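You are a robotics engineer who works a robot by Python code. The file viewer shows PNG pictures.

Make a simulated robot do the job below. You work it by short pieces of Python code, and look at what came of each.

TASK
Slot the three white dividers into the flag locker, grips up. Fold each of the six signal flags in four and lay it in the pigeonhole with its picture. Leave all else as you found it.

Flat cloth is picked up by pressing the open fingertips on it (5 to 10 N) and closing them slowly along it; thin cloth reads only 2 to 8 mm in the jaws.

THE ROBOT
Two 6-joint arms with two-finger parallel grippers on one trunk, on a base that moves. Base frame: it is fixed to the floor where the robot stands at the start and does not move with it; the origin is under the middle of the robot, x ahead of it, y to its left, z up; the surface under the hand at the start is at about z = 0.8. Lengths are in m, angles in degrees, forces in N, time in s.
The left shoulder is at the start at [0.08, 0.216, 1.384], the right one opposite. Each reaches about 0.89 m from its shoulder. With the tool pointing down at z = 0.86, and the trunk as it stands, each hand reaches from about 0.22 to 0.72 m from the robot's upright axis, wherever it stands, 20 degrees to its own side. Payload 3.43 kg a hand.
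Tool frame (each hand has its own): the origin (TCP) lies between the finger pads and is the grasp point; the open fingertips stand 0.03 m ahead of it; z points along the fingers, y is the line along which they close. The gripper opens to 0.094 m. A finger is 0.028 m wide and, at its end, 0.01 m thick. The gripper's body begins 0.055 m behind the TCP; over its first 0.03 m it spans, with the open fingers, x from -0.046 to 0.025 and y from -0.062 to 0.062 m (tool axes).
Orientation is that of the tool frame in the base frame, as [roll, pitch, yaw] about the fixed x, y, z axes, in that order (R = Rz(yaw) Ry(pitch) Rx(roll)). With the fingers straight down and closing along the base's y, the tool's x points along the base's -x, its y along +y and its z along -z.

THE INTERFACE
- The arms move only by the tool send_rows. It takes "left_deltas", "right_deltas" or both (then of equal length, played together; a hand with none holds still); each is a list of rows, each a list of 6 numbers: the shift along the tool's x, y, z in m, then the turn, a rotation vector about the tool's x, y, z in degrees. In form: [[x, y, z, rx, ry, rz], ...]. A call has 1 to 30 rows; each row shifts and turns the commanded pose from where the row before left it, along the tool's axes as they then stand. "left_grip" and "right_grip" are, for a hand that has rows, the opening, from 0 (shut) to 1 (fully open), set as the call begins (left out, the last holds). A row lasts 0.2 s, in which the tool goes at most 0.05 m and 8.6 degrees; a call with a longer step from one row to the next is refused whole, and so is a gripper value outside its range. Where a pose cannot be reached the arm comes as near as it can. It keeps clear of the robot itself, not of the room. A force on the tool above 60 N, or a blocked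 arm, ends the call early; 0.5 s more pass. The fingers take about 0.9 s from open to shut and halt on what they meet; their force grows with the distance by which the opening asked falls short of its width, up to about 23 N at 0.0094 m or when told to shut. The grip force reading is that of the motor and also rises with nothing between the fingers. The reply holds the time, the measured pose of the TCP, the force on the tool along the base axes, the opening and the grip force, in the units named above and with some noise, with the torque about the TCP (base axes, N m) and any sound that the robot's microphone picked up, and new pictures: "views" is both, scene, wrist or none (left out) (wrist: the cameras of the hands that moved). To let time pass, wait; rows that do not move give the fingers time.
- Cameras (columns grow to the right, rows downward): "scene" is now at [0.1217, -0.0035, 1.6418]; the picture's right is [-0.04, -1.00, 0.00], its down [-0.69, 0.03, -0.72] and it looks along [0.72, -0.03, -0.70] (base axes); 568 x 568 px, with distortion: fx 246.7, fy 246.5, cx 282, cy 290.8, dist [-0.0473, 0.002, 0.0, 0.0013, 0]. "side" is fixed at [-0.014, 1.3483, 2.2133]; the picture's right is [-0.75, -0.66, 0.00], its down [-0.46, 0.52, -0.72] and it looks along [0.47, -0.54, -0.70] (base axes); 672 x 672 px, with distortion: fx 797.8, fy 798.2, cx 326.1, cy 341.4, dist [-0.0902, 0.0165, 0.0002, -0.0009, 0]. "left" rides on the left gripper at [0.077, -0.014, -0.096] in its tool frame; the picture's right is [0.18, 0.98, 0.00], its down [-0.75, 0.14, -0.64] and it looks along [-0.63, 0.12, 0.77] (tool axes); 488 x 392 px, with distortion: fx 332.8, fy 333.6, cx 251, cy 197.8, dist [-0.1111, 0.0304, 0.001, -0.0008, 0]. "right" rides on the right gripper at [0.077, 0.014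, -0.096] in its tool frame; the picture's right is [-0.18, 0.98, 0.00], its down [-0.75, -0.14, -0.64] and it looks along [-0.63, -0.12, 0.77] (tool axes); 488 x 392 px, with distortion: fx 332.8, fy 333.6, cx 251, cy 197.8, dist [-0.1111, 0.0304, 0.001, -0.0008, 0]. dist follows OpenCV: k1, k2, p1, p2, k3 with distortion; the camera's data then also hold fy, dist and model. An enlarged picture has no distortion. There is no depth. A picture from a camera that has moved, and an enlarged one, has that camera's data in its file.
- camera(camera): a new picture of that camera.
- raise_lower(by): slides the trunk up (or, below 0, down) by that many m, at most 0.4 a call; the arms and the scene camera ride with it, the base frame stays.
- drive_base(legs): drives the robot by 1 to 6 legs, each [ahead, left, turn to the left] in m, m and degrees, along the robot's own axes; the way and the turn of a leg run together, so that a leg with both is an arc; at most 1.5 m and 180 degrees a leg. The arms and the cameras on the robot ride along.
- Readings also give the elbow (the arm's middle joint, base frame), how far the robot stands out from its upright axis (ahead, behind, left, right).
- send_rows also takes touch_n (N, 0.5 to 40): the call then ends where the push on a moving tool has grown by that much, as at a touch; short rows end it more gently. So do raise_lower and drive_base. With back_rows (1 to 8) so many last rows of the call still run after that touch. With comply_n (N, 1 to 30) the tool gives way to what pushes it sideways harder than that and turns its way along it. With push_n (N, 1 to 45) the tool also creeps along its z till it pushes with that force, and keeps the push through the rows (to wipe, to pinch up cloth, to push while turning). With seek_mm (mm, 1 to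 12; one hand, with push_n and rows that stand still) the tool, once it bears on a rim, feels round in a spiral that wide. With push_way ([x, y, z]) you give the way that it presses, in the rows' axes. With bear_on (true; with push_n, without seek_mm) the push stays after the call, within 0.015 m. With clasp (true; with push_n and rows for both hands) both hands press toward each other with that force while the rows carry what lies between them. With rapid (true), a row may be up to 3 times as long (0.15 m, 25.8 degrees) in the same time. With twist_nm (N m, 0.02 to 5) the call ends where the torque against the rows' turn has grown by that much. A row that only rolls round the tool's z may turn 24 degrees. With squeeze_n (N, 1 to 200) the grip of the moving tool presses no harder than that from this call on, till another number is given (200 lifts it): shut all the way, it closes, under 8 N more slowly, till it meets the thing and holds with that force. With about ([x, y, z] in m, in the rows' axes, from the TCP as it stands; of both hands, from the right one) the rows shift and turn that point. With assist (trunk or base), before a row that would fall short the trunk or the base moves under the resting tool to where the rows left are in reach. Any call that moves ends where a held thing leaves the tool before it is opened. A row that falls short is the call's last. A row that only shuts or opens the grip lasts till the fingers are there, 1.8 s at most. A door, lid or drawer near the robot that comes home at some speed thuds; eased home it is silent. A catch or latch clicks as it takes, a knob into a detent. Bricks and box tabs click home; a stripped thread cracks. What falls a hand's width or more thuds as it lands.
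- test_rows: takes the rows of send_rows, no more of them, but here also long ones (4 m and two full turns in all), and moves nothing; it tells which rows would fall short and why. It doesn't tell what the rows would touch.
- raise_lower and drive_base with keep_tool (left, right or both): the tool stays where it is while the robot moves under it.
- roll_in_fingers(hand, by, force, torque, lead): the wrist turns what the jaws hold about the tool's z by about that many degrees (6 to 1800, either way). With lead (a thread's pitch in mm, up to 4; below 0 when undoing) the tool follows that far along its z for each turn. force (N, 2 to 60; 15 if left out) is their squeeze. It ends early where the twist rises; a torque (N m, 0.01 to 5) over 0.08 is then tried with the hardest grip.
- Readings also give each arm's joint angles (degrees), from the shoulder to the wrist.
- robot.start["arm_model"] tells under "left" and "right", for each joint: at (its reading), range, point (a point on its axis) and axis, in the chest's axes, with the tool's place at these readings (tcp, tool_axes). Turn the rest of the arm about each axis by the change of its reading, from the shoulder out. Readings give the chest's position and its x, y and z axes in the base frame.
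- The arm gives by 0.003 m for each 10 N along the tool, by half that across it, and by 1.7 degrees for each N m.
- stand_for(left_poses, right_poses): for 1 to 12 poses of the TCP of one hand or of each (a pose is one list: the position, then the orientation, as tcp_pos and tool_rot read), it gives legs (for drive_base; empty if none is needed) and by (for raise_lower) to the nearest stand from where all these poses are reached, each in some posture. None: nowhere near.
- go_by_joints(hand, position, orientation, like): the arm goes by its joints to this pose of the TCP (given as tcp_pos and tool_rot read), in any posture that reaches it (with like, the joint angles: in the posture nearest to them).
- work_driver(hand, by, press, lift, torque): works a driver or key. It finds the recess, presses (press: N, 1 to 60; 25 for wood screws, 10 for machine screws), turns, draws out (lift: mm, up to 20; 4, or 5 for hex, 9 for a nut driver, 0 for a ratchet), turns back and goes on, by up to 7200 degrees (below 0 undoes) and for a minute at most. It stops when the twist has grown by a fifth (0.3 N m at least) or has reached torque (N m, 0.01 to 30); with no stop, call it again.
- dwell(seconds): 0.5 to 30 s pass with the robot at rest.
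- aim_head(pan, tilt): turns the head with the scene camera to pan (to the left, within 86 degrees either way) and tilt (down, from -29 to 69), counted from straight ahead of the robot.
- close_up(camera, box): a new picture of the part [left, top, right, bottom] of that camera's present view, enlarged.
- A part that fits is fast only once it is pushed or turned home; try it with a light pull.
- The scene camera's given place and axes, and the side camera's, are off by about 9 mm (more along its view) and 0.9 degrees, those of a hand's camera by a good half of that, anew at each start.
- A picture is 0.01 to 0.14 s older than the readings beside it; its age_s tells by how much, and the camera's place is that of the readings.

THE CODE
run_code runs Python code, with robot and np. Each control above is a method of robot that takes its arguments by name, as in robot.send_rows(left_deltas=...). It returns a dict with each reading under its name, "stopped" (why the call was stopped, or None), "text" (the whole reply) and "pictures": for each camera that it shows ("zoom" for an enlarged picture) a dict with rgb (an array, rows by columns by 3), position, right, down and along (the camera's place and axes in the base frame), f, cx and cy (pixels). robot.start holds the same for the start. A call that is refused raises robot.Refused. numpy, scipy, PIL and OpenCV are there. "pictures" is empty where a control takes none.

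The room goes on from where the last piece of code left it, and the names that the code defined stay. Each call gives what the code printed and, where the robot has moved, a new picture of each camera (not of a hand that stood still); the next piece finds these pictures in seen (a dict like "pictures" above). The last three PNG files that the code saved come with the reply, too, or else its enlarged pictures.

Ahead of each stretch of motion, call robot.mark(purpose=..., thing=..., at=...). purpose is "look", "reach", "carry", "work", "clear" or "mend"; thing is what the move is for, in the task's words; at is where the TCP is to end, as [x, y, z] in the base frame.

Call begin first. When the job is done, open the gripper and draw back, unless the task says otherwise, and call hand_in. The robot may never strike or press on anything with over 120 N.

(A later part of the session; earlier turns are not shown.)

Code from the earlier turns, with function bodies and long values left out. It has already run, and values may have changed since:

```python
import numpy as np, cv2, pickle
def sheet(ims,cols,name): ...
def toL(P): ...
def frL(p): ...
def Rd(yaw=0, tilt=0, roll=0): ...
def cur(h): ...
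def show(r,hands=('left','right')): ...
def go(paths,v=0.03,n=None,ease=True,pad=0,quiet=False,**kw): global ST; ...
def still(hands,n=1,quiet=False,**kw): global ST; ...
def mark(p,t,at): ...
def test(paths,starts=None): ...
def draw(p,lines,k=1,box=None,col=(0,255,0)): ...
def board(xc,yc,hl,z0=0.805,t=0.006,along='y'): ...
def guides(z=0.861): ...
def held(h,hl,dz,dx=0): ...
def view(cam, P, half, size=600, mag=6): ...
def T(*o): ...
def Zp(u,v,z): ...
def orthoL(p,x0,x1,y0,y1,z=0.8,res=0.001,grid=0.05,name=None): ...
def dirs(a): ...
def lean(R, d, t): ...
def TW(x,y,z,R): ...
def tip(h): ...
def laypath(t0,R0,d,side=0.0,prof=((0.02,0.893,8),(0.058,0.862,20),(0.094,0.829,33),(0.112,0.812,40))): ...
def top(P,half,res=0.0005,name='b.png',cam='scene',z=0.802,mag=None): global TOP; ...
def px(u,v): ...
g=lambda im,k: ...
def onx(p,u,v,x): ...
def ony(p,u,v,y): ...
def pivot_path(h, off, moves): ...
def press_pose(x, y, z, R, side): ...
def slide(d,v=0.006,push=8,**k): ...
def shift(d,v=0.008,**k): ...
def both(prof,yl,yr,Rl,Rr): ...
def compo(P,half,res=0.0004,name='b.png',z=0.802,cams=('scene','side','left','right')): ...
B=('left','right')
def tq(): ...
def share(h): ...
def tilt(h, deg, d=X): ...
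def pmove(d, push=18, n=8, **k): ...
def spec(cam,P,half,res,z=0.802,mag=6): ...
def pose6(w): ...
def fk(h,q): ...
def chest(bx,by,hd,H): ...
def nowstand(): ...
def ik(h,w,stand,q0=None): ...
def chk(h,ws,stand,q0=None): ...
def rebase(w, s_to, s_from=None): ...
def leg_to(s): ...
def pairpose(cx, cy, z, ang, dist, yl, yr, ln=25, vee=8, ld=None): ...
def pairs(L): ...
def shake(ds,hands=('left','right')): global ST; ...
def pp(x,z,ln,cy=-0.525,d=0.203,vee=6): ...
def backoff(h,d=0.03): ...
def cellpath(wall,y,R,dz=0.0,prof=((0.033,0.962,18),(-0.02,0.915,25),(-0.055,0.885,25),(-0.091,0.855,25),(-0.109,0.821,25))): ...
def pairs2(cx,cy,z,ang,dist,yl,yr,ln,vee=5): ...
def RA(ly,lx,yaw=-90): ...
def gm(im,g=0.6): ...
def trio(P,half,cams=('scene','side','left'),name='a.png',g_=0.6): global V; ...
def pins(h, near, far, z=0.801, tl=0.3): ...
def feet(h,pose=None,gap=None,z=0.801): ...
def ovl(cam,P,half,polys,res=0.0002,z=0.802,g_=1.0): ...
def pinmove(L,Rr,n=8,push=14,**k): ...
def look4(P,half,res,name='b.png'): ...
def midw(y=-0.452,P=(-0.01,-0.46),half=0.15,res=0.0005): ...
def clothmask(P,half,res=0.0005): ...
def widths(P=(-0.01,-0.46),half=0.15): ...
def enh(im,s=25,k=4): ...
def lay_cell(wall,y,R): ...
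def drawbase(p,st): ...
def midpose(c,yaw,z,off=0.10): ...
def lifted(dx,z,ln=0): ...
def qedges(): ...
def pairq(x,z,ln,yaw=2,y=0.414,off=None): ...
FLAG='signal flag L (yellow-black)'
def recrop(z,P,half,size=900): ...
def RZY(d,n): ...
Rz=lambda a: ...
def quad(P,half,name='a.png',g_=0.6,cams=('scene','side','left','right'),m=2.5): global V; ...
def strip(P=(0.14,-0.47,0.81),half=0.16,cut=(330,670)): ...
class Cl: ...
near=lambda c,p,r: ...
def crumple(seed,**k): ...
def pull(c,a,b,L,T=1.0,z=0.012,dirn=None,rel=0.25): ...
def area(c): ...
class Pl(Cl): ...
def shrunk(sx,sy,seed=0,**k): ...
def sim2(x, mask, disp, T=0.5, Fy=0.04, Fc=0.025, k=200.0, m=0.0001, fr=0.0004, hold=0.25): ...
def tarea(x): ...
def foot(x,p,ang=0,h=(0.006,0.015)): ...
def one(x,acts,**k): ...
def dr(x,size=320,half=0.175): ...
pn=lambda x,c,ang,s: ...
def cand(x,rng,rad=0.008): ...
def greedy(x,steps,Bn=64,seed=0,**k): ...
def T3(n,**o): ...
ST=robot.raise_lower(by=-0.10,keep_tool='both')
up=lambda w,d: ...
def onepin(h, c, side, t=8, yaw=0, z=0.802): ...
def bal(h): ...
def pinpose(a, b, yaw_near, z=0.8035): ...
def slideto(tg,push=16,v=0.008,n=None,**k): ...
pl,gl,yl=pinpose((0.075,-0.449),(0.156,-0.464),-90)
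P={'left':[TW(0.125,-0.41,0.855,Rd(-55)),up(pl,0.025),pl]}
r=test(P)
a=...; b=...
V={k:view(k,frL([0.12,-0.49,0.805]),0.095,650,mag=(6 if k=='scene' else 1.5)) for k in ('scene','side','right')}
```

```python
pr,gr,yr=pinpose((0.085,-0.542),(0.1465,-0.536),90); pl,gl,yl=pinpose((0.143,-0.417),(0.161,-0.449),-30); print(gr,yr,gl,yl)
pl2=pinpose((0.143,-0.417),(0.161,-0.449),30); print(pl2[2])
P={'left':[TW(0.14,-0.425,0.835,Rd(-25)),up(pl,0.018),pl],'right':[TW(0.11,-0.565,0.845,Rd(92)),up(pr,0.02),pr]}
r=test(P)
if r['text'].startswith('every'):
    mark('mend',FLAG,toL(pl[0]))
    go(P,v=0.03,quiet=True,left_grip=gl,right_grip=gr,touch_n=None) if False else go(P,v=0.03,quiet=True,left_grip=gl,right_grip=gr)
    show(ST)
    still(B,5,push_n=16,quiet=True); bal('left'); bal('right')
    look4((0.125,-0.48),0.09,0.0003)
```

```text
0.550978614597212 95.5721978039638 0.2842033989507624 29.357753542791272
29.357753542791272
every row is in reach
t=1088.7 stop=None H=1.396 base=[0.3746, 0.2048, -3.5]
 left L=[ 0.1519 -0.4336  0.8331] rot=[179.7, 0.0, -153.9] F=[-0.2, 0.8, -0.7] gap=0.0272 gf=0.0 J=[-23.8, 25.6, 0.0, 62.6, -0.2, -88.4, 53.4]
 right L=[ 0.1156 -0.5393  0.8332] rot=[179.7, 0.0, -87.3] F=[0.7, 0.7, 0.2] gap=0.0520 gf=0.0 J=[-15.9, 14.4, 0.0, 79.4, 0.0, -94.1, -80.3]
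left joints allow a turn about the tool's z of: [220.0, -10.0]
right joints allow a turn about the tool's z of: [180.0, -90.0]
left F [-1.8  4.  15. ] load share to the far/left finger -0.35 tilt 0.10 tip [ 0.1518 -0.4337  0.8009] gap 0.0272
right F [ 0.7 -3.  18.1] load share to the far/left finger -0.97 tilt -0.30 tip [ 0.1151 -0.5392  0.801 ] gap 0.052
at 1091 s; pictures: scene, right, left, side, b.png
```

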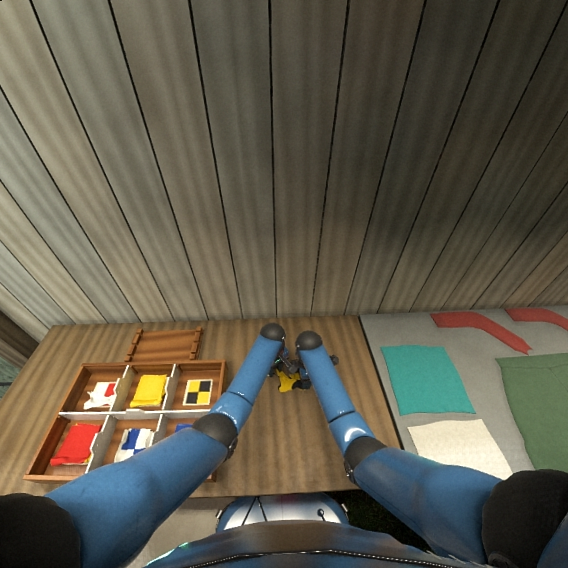

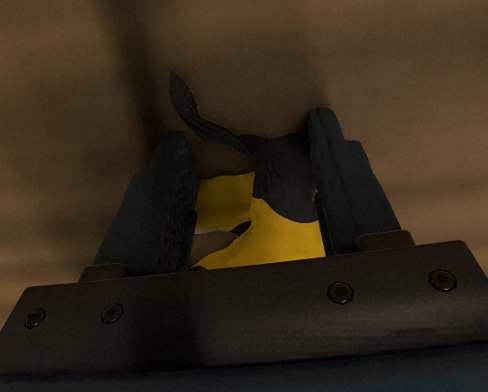

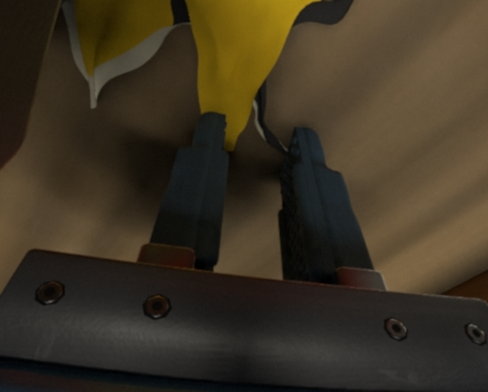

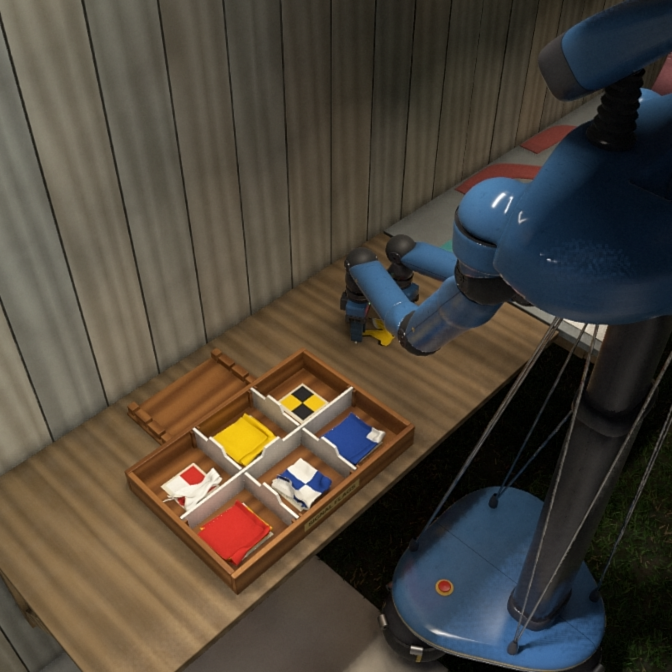

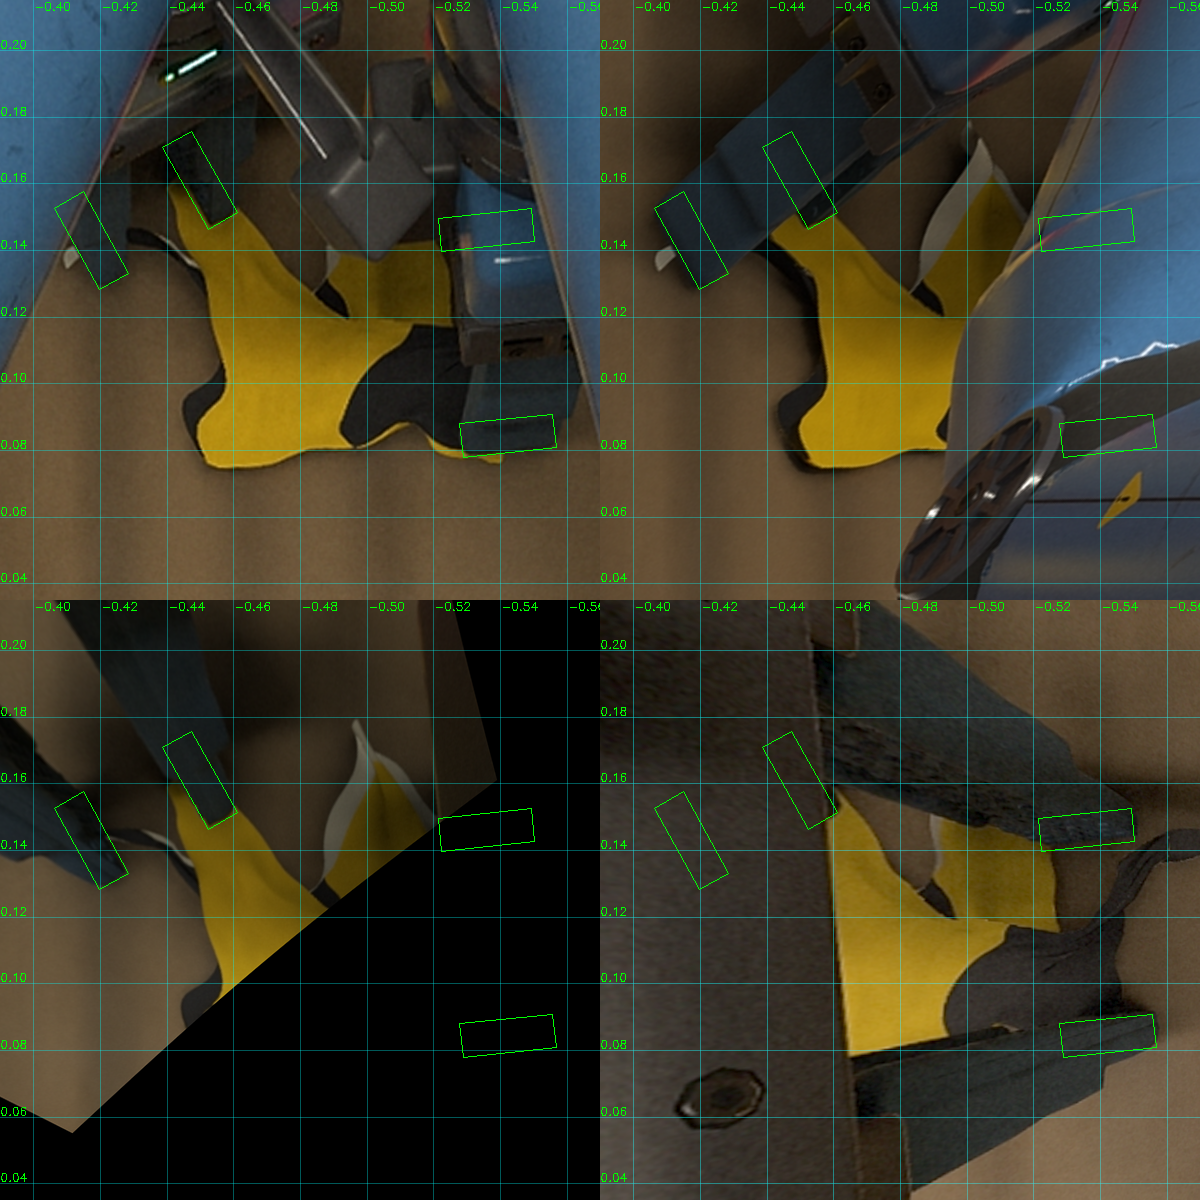

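```python
mark('mend',FLAG,[0.166,-0.378,0.831])
w={'left':[(np.array([*frL([0.166,-0.378,0])[:2],cur('left')[0][2]]),Rd(5))],'right':[cur('right')]}
go(w,n=9,push_n=16,left_grip=0.03,quiet=True); bal('left'); bal('right')
look4((0.125,-0.465),0.12,0.0004)
```

```text
left F [-2.9 -6.9 17.4] load share to the far/left finger 1.55 tilt -0.40 tip [ 0.1671 -0.3814  0.8008] gap 0.0028
right F [ 2.1 -1.  15. ] load share to the far/left finger -1.13 tilt -0.30 tip [ 0.115  -0.5393  0.801 ] gap 0.0516
at 1093 s; pictures: scene, left, side, b.png
```

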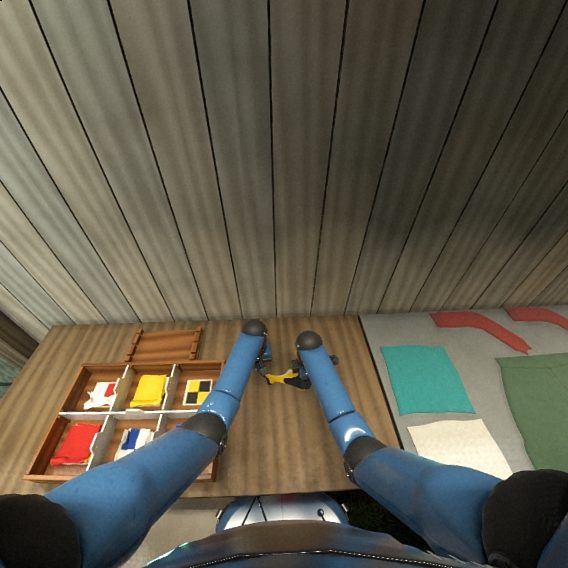

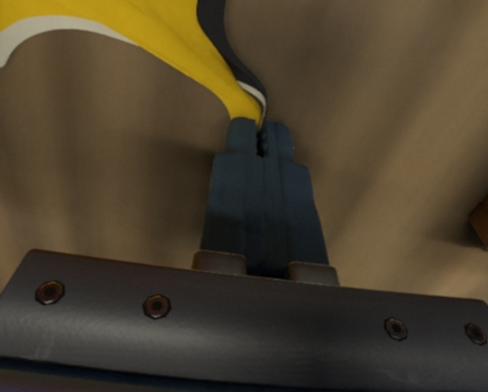

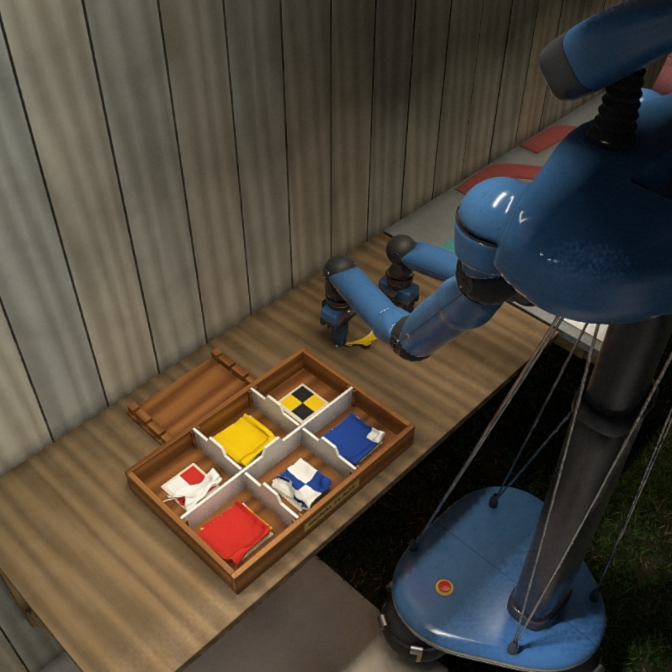

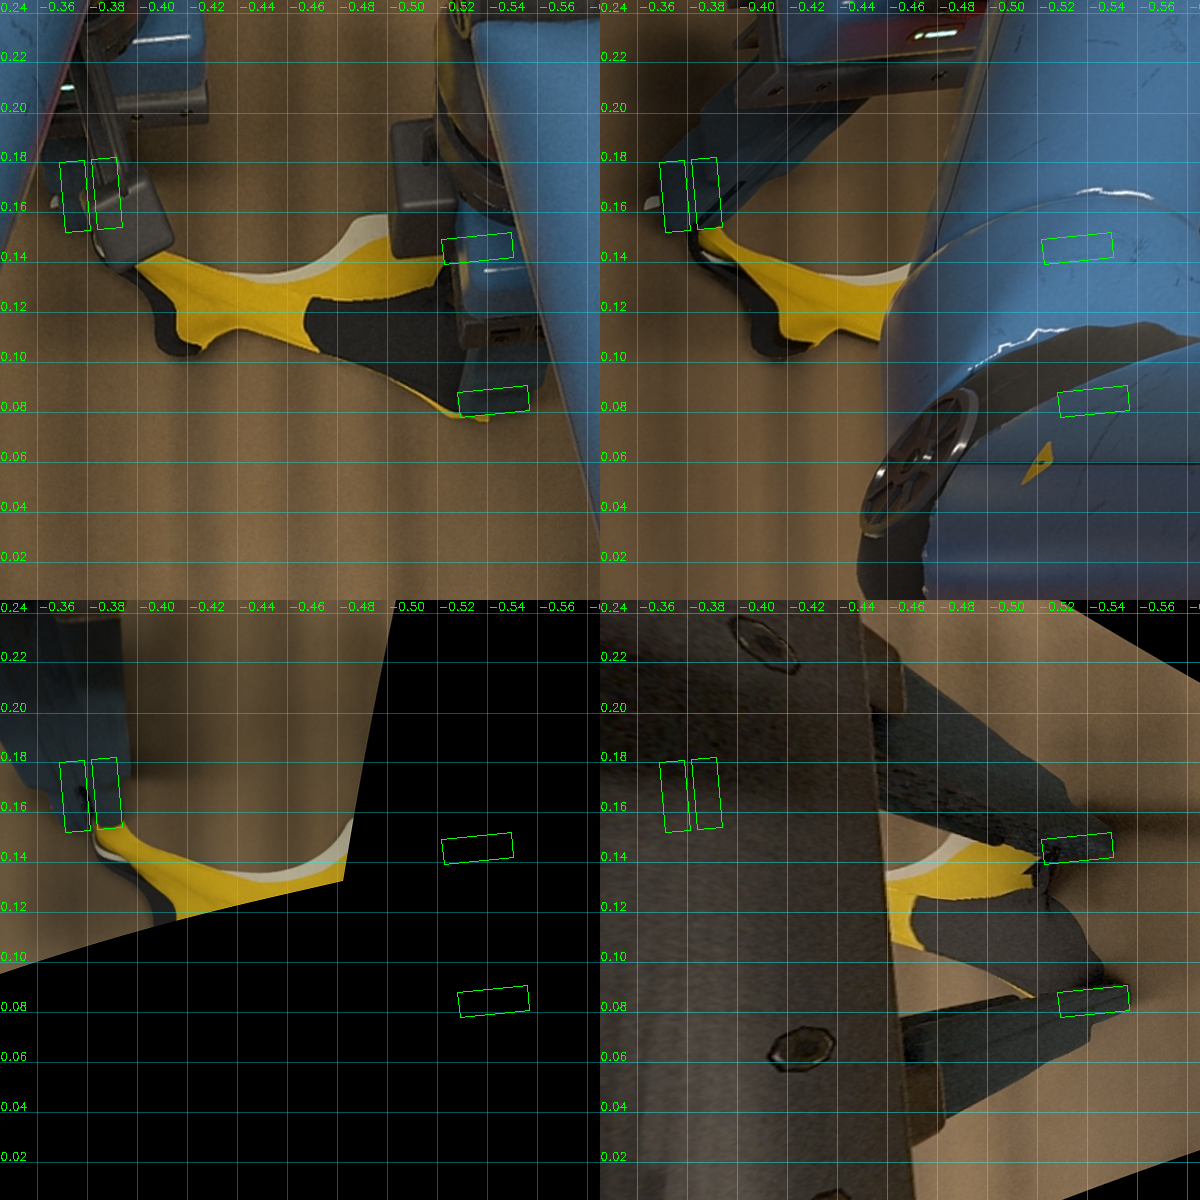

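```python
mark('mend',FLAG,[0.135,-0.392,0.86])
go({'left':[up(cur('left'),0.02)],'right':[up(cur('right'),0.02)]},v=0.012,quiet=True,left_grip=0.13)
go({'left':[TW(0.135,-0.39,0.838,Rd(-52))],'right':[TW(0.115,-0.548,0.838,Rd(93))]},v=0.03,quiet=True,left_grip=0.62)
look4((0.125,-0.465),0.12,0.0004)
sheet([ovl('left',(0.135,-0.40),0.055,feet('left'),0.00016,g_=0.7),ovl('right',(0.12,-0.525),0.055,feet('right'),0.00016,g_=0.5)],2,'a.png')
```

```text
at 1097 s; pictures: scene, right, left, side, b.png, a.png
```

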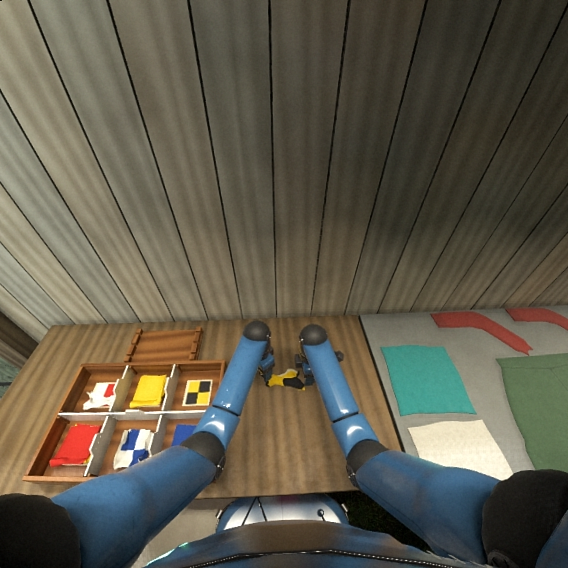

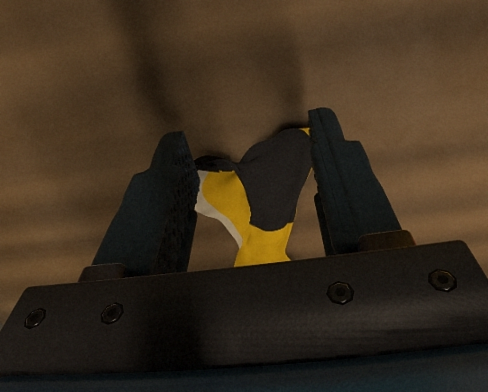

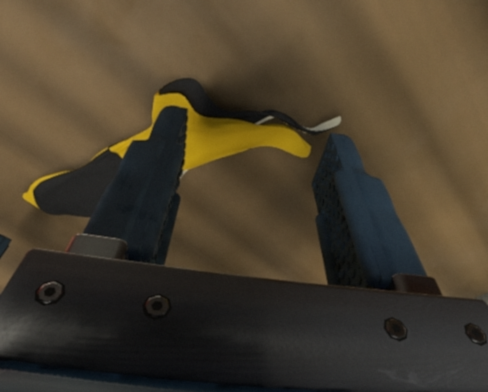

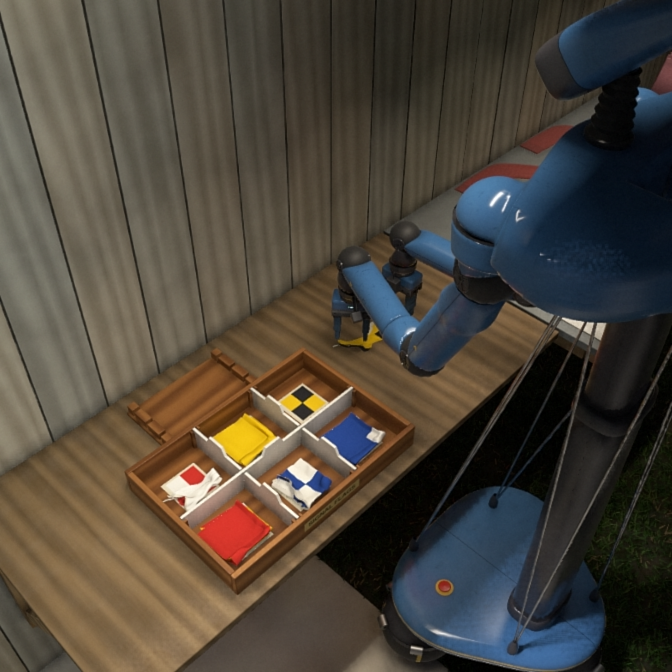

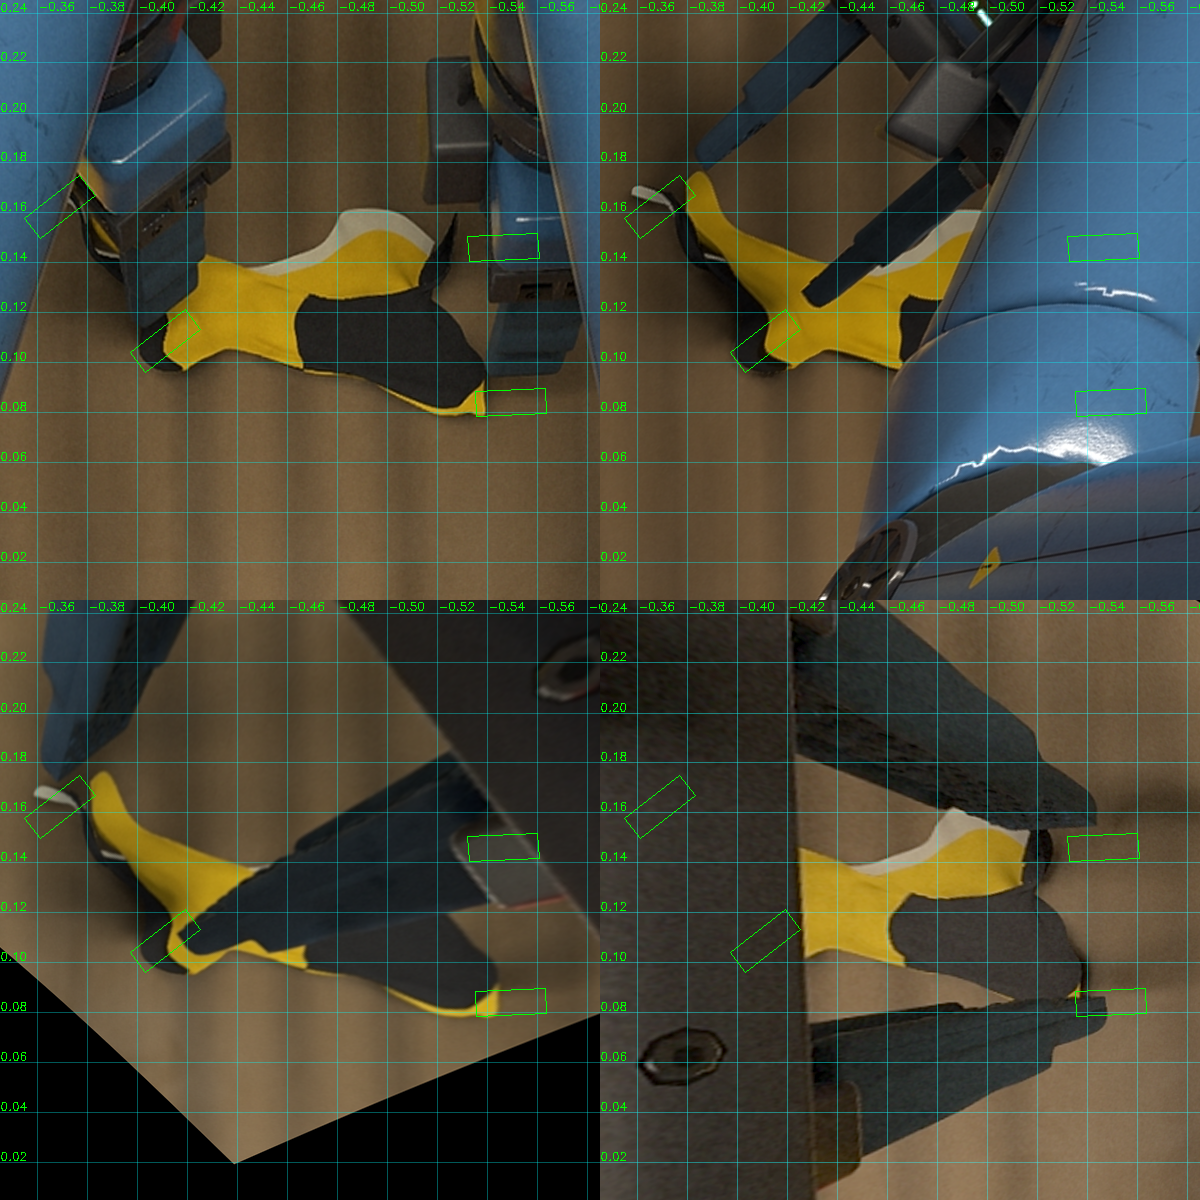

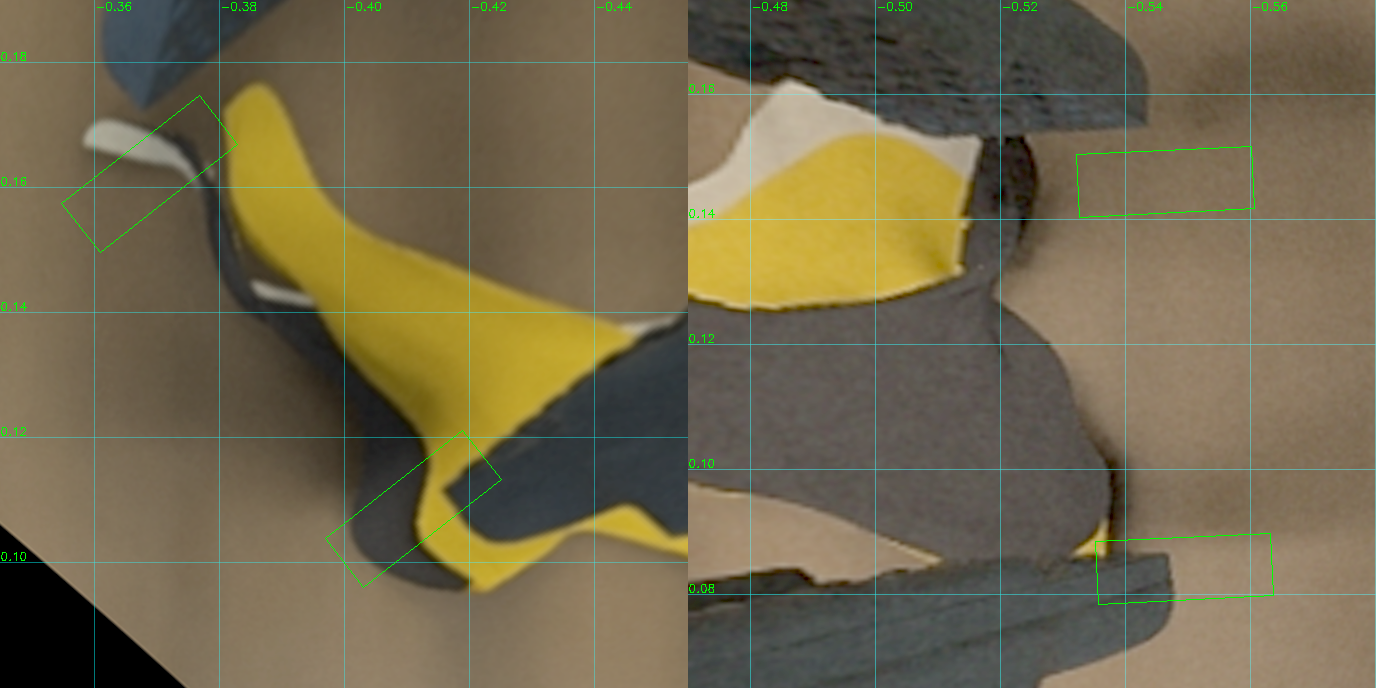

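```python
pl,gl,yl=pinpose((0.096,-0.413),(0.169,-0.377),-90); pr,gr,yr=pinpose((0.084,-0.541),(0.150,-0.524),90); print(gl,yl,gr,yr)
P={'left':[up(pl,0.018),pl],'right':[up(pr,0.018),pr]}
r=test(P)
if r['text'].startswith('every'):
    mark('mend',FLAG,toL(pl[0]))
    go(P,v=0.012,quiet=True,left_grip=gl,right_grip=gr)
    still(B,6,push_n=22,quiet=True); bal('left'); bal('right')
    sheet([ovl('left',(0.135,-0.40),0.055,feet('left'),0.00016,g_=0.7),ovl('right',(0.12,-0.525),0.055,feet('right'),0.00016,g_=0.5)],2,'a.png')
    slideto({'left':(0.125,-0.383,-78),'right':(0.12,-0.548,96)},push=22,n=6,left_grip=0.89,right_grip=0.82)
    look4((0.125,-0.465),0.12,0.0004)
```

```text
0.7595117338350907 -63.74975763031113 0.6186620941016483 104.44403572449225
every row is in reach
left F [-1.5  4.  22.5] load share to the far/left finger -0.21 tilt -0.00 tip [ 0.133  -0.3952  0.8011] gap 0.071
right F [-1.2 -3.9 21.6] load share to the far/left finger -0.13 tilt 0.00 tip [ 0.1175 -0.5322  0.8013] gap 0.058
left F [ 4.4 -4.4 21.3] load share to the far/left finger -0.56 tilt 0.10 tip [ 0.1278 -0.3862  0.8011] gap 0.084
right F [ 0.6  4.9 21.4] load share to the far/left finger -1.03 tilt -0.60 tip [ 0.1191 -0.545   0.8006] gap 0.0768
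at 1103 s; pictures: scene, right, left, side, a.png, b.png
```

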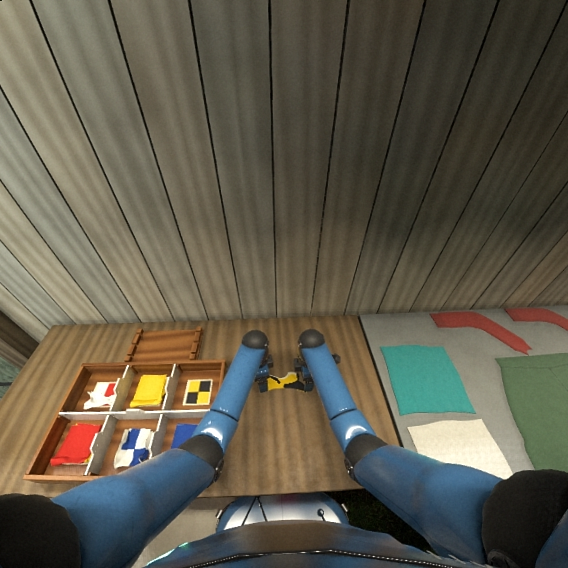

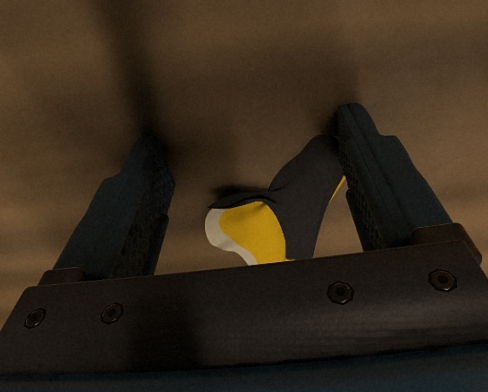

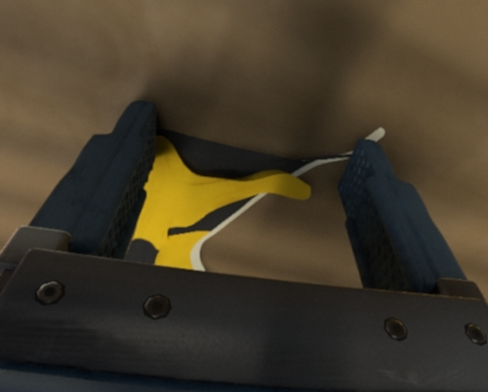

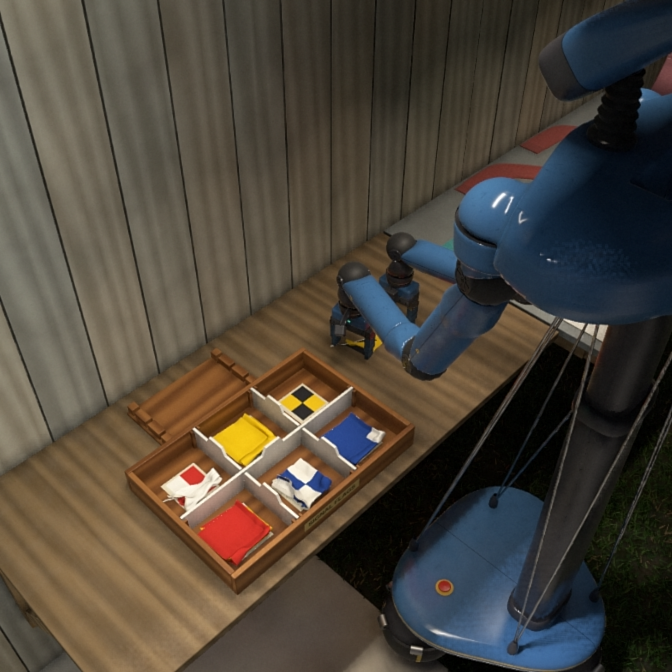

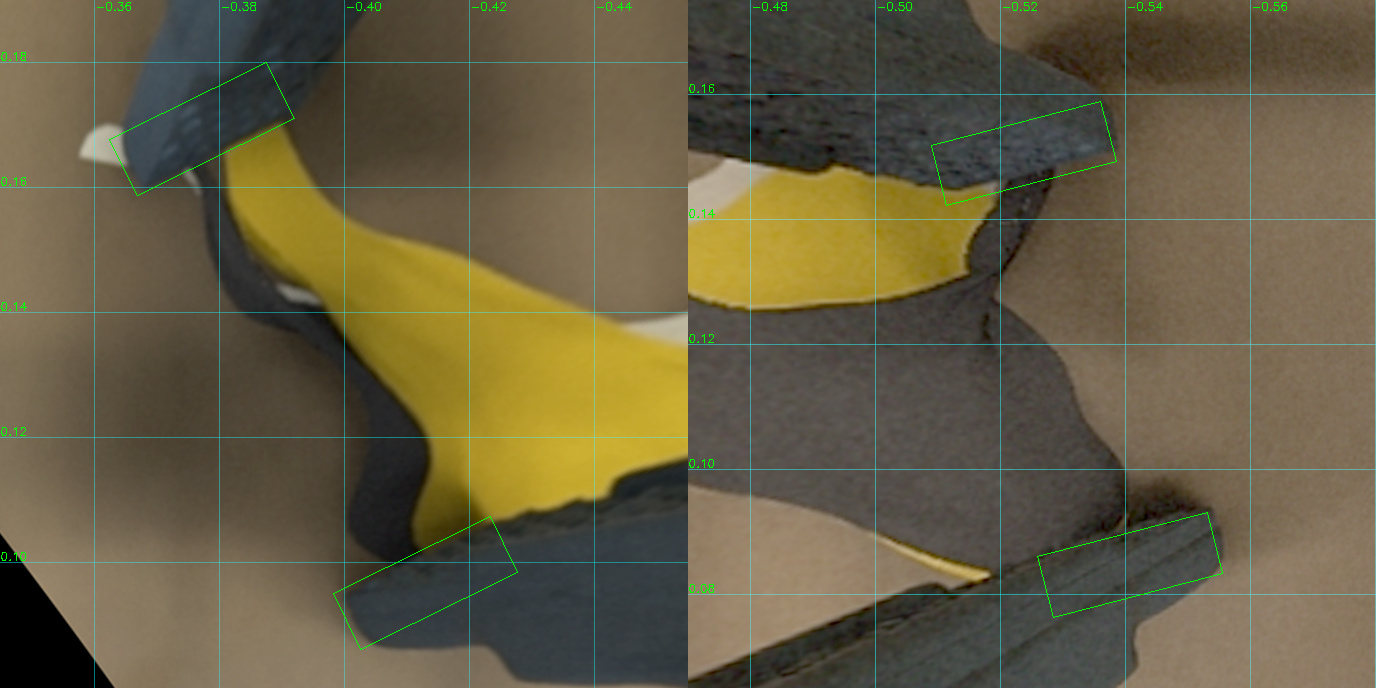

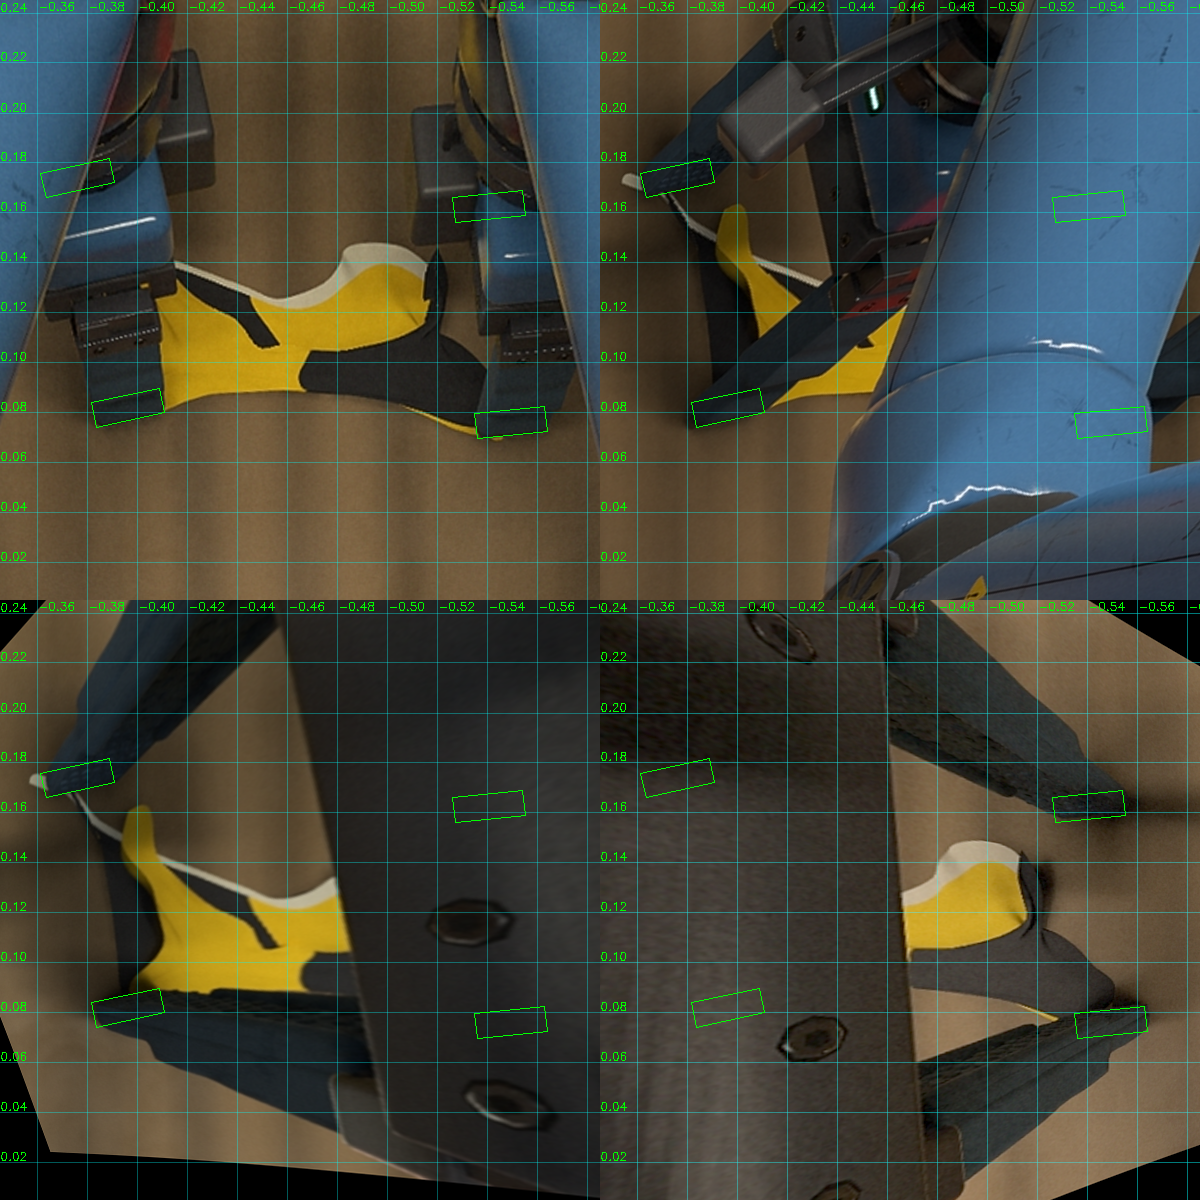

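```python
mark('mend',FLAG,[0.117,-0.40,0.833])
go({'left':[up(cur('left'),0.016)],'right':[up(cur('right'),0.016)]},v=0.012,quiet=True)
pl,gl,yl=pinpose((0.085,-0.395),(0.152,-0.408),-90); pr,gr,yr=pinpose((0.079,-0.546),(0.134,-0.519),90); print(gl,yl,gr,yr)
go({'left':[up(pl,0.02)],'right':[up(pr,0.02)]},v=0.025,quiet=True,left_grip=gl,right_grip=gr)
sheet([ovl('left',(0.125,-0.40),0.055,feet('left'),0.00016,g_=0.7),ovl('right',(0.11,-0.525),0.055,feet('right'),0.00016,g_=0.5)],2,'a.png')
look4((0.125,-0.465),0.12,0.0004)
```

```text
0.6196759800319808 -100.9806500101735 0.5454244120017189 116.14684123558091
at 1106 s; pictures: scene, right, left, side, a.png, b.png
```

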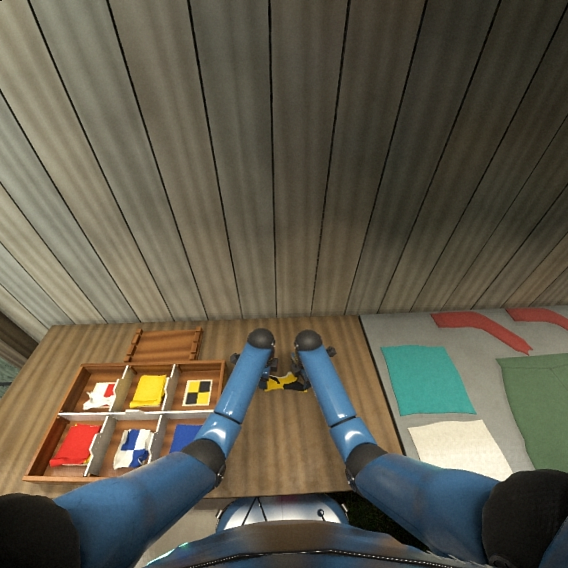

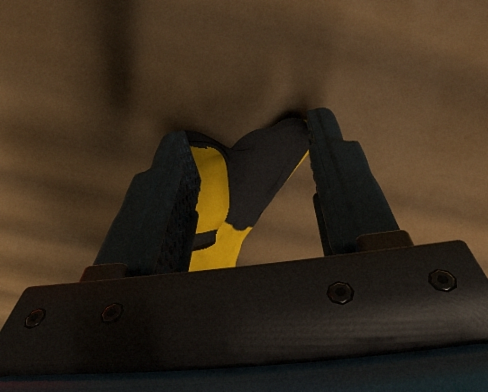

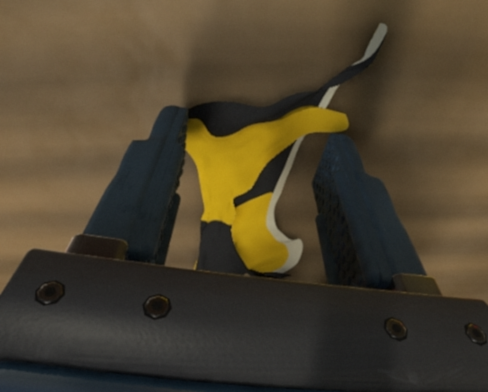

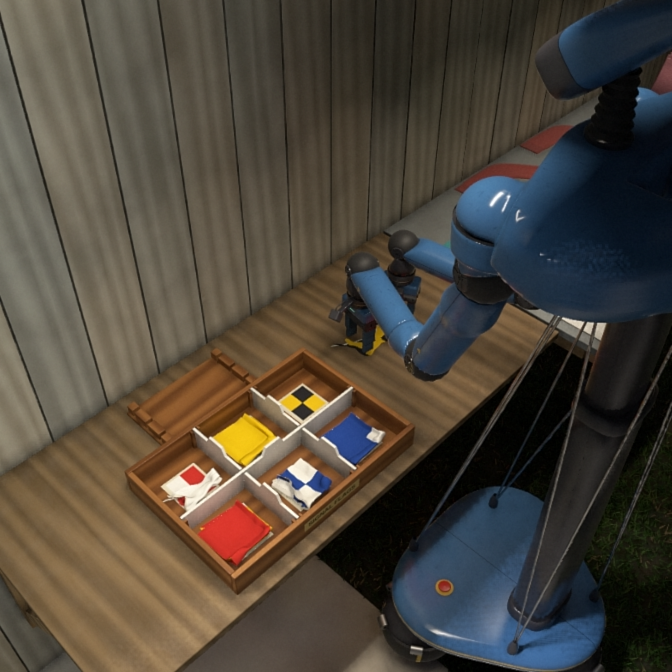

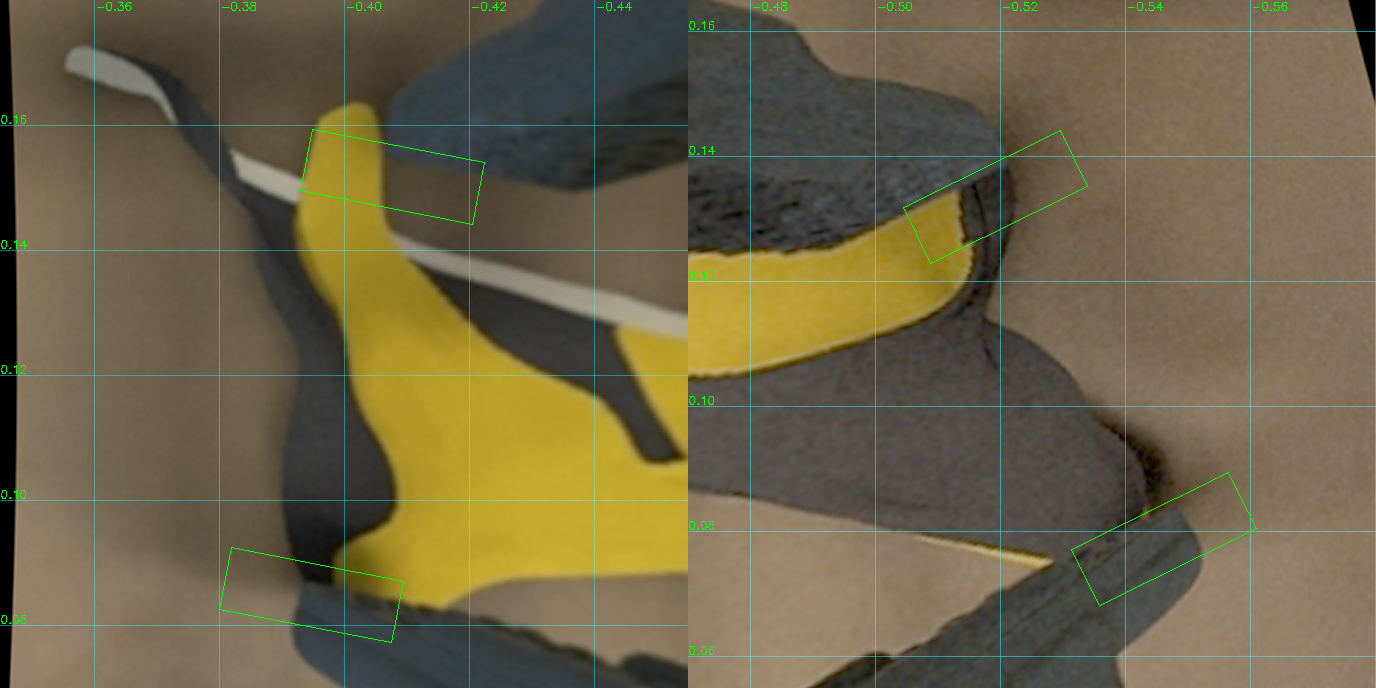

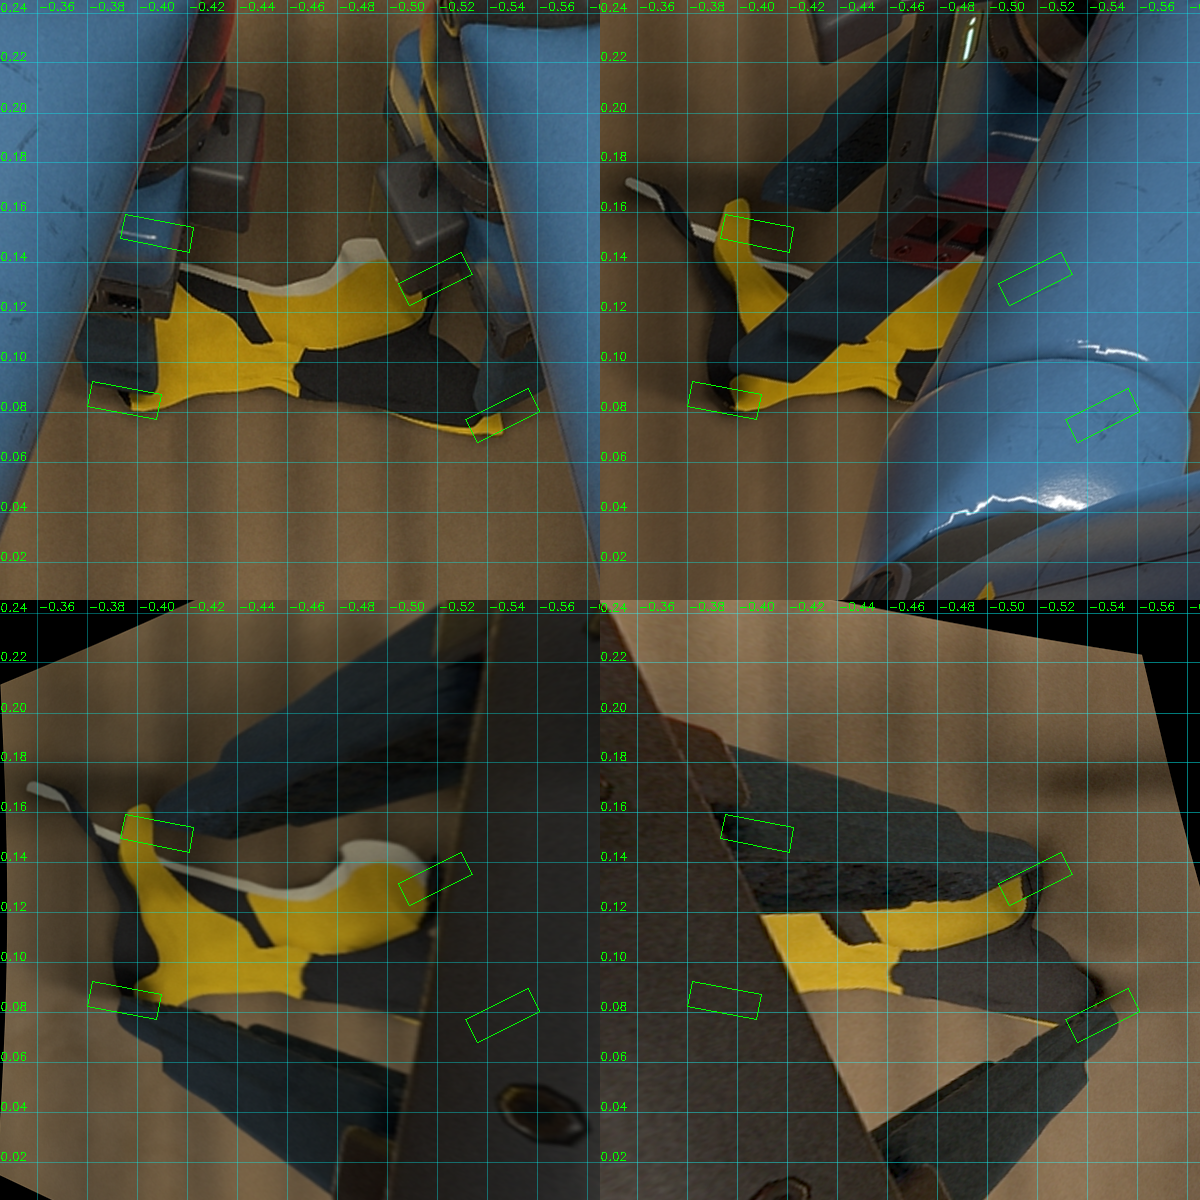

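```python
pol=feet('left',pl)+feet('right',pr)
sheet([ovl(c,(0.12,-0.46),0.14,pol,0.0004,g_=(0.7 if c=='right' else 1.0)) for c in('scene','side','left','right')],2,'b.png')
show(ST)
```

```text
t=1106.1 stop=None H=1.396 base=[0.3746, 0.2048, -3.5]
 left L=[ 0.1183 -0.4015  0.8525] rot=[-179.8, -0.3, 75.9] F=[1.0, 1.9, -2.3] gap=0.0582 gf=0.1 J=[-21.9, 17.4, 0.0, 78.7, -0.3, -96.3, -78.8]
 right L=[ 0.1061 -0.5328  0.8528] rot=[-179.9, 0.3, -66.9] F=[0.9, -0.7, -1.4] gap=0.0510 gf=0.1 J=[-16.9, 12.9, 0.0, 85.0, 0.3, -97.8, -99.6]
left joints allow a turn about the tool's z of: [90.0, -250.0]
right joints allow a turn about the tool's z of: [270.0, -70.0]
at 1106 s; pictures: b.png
```

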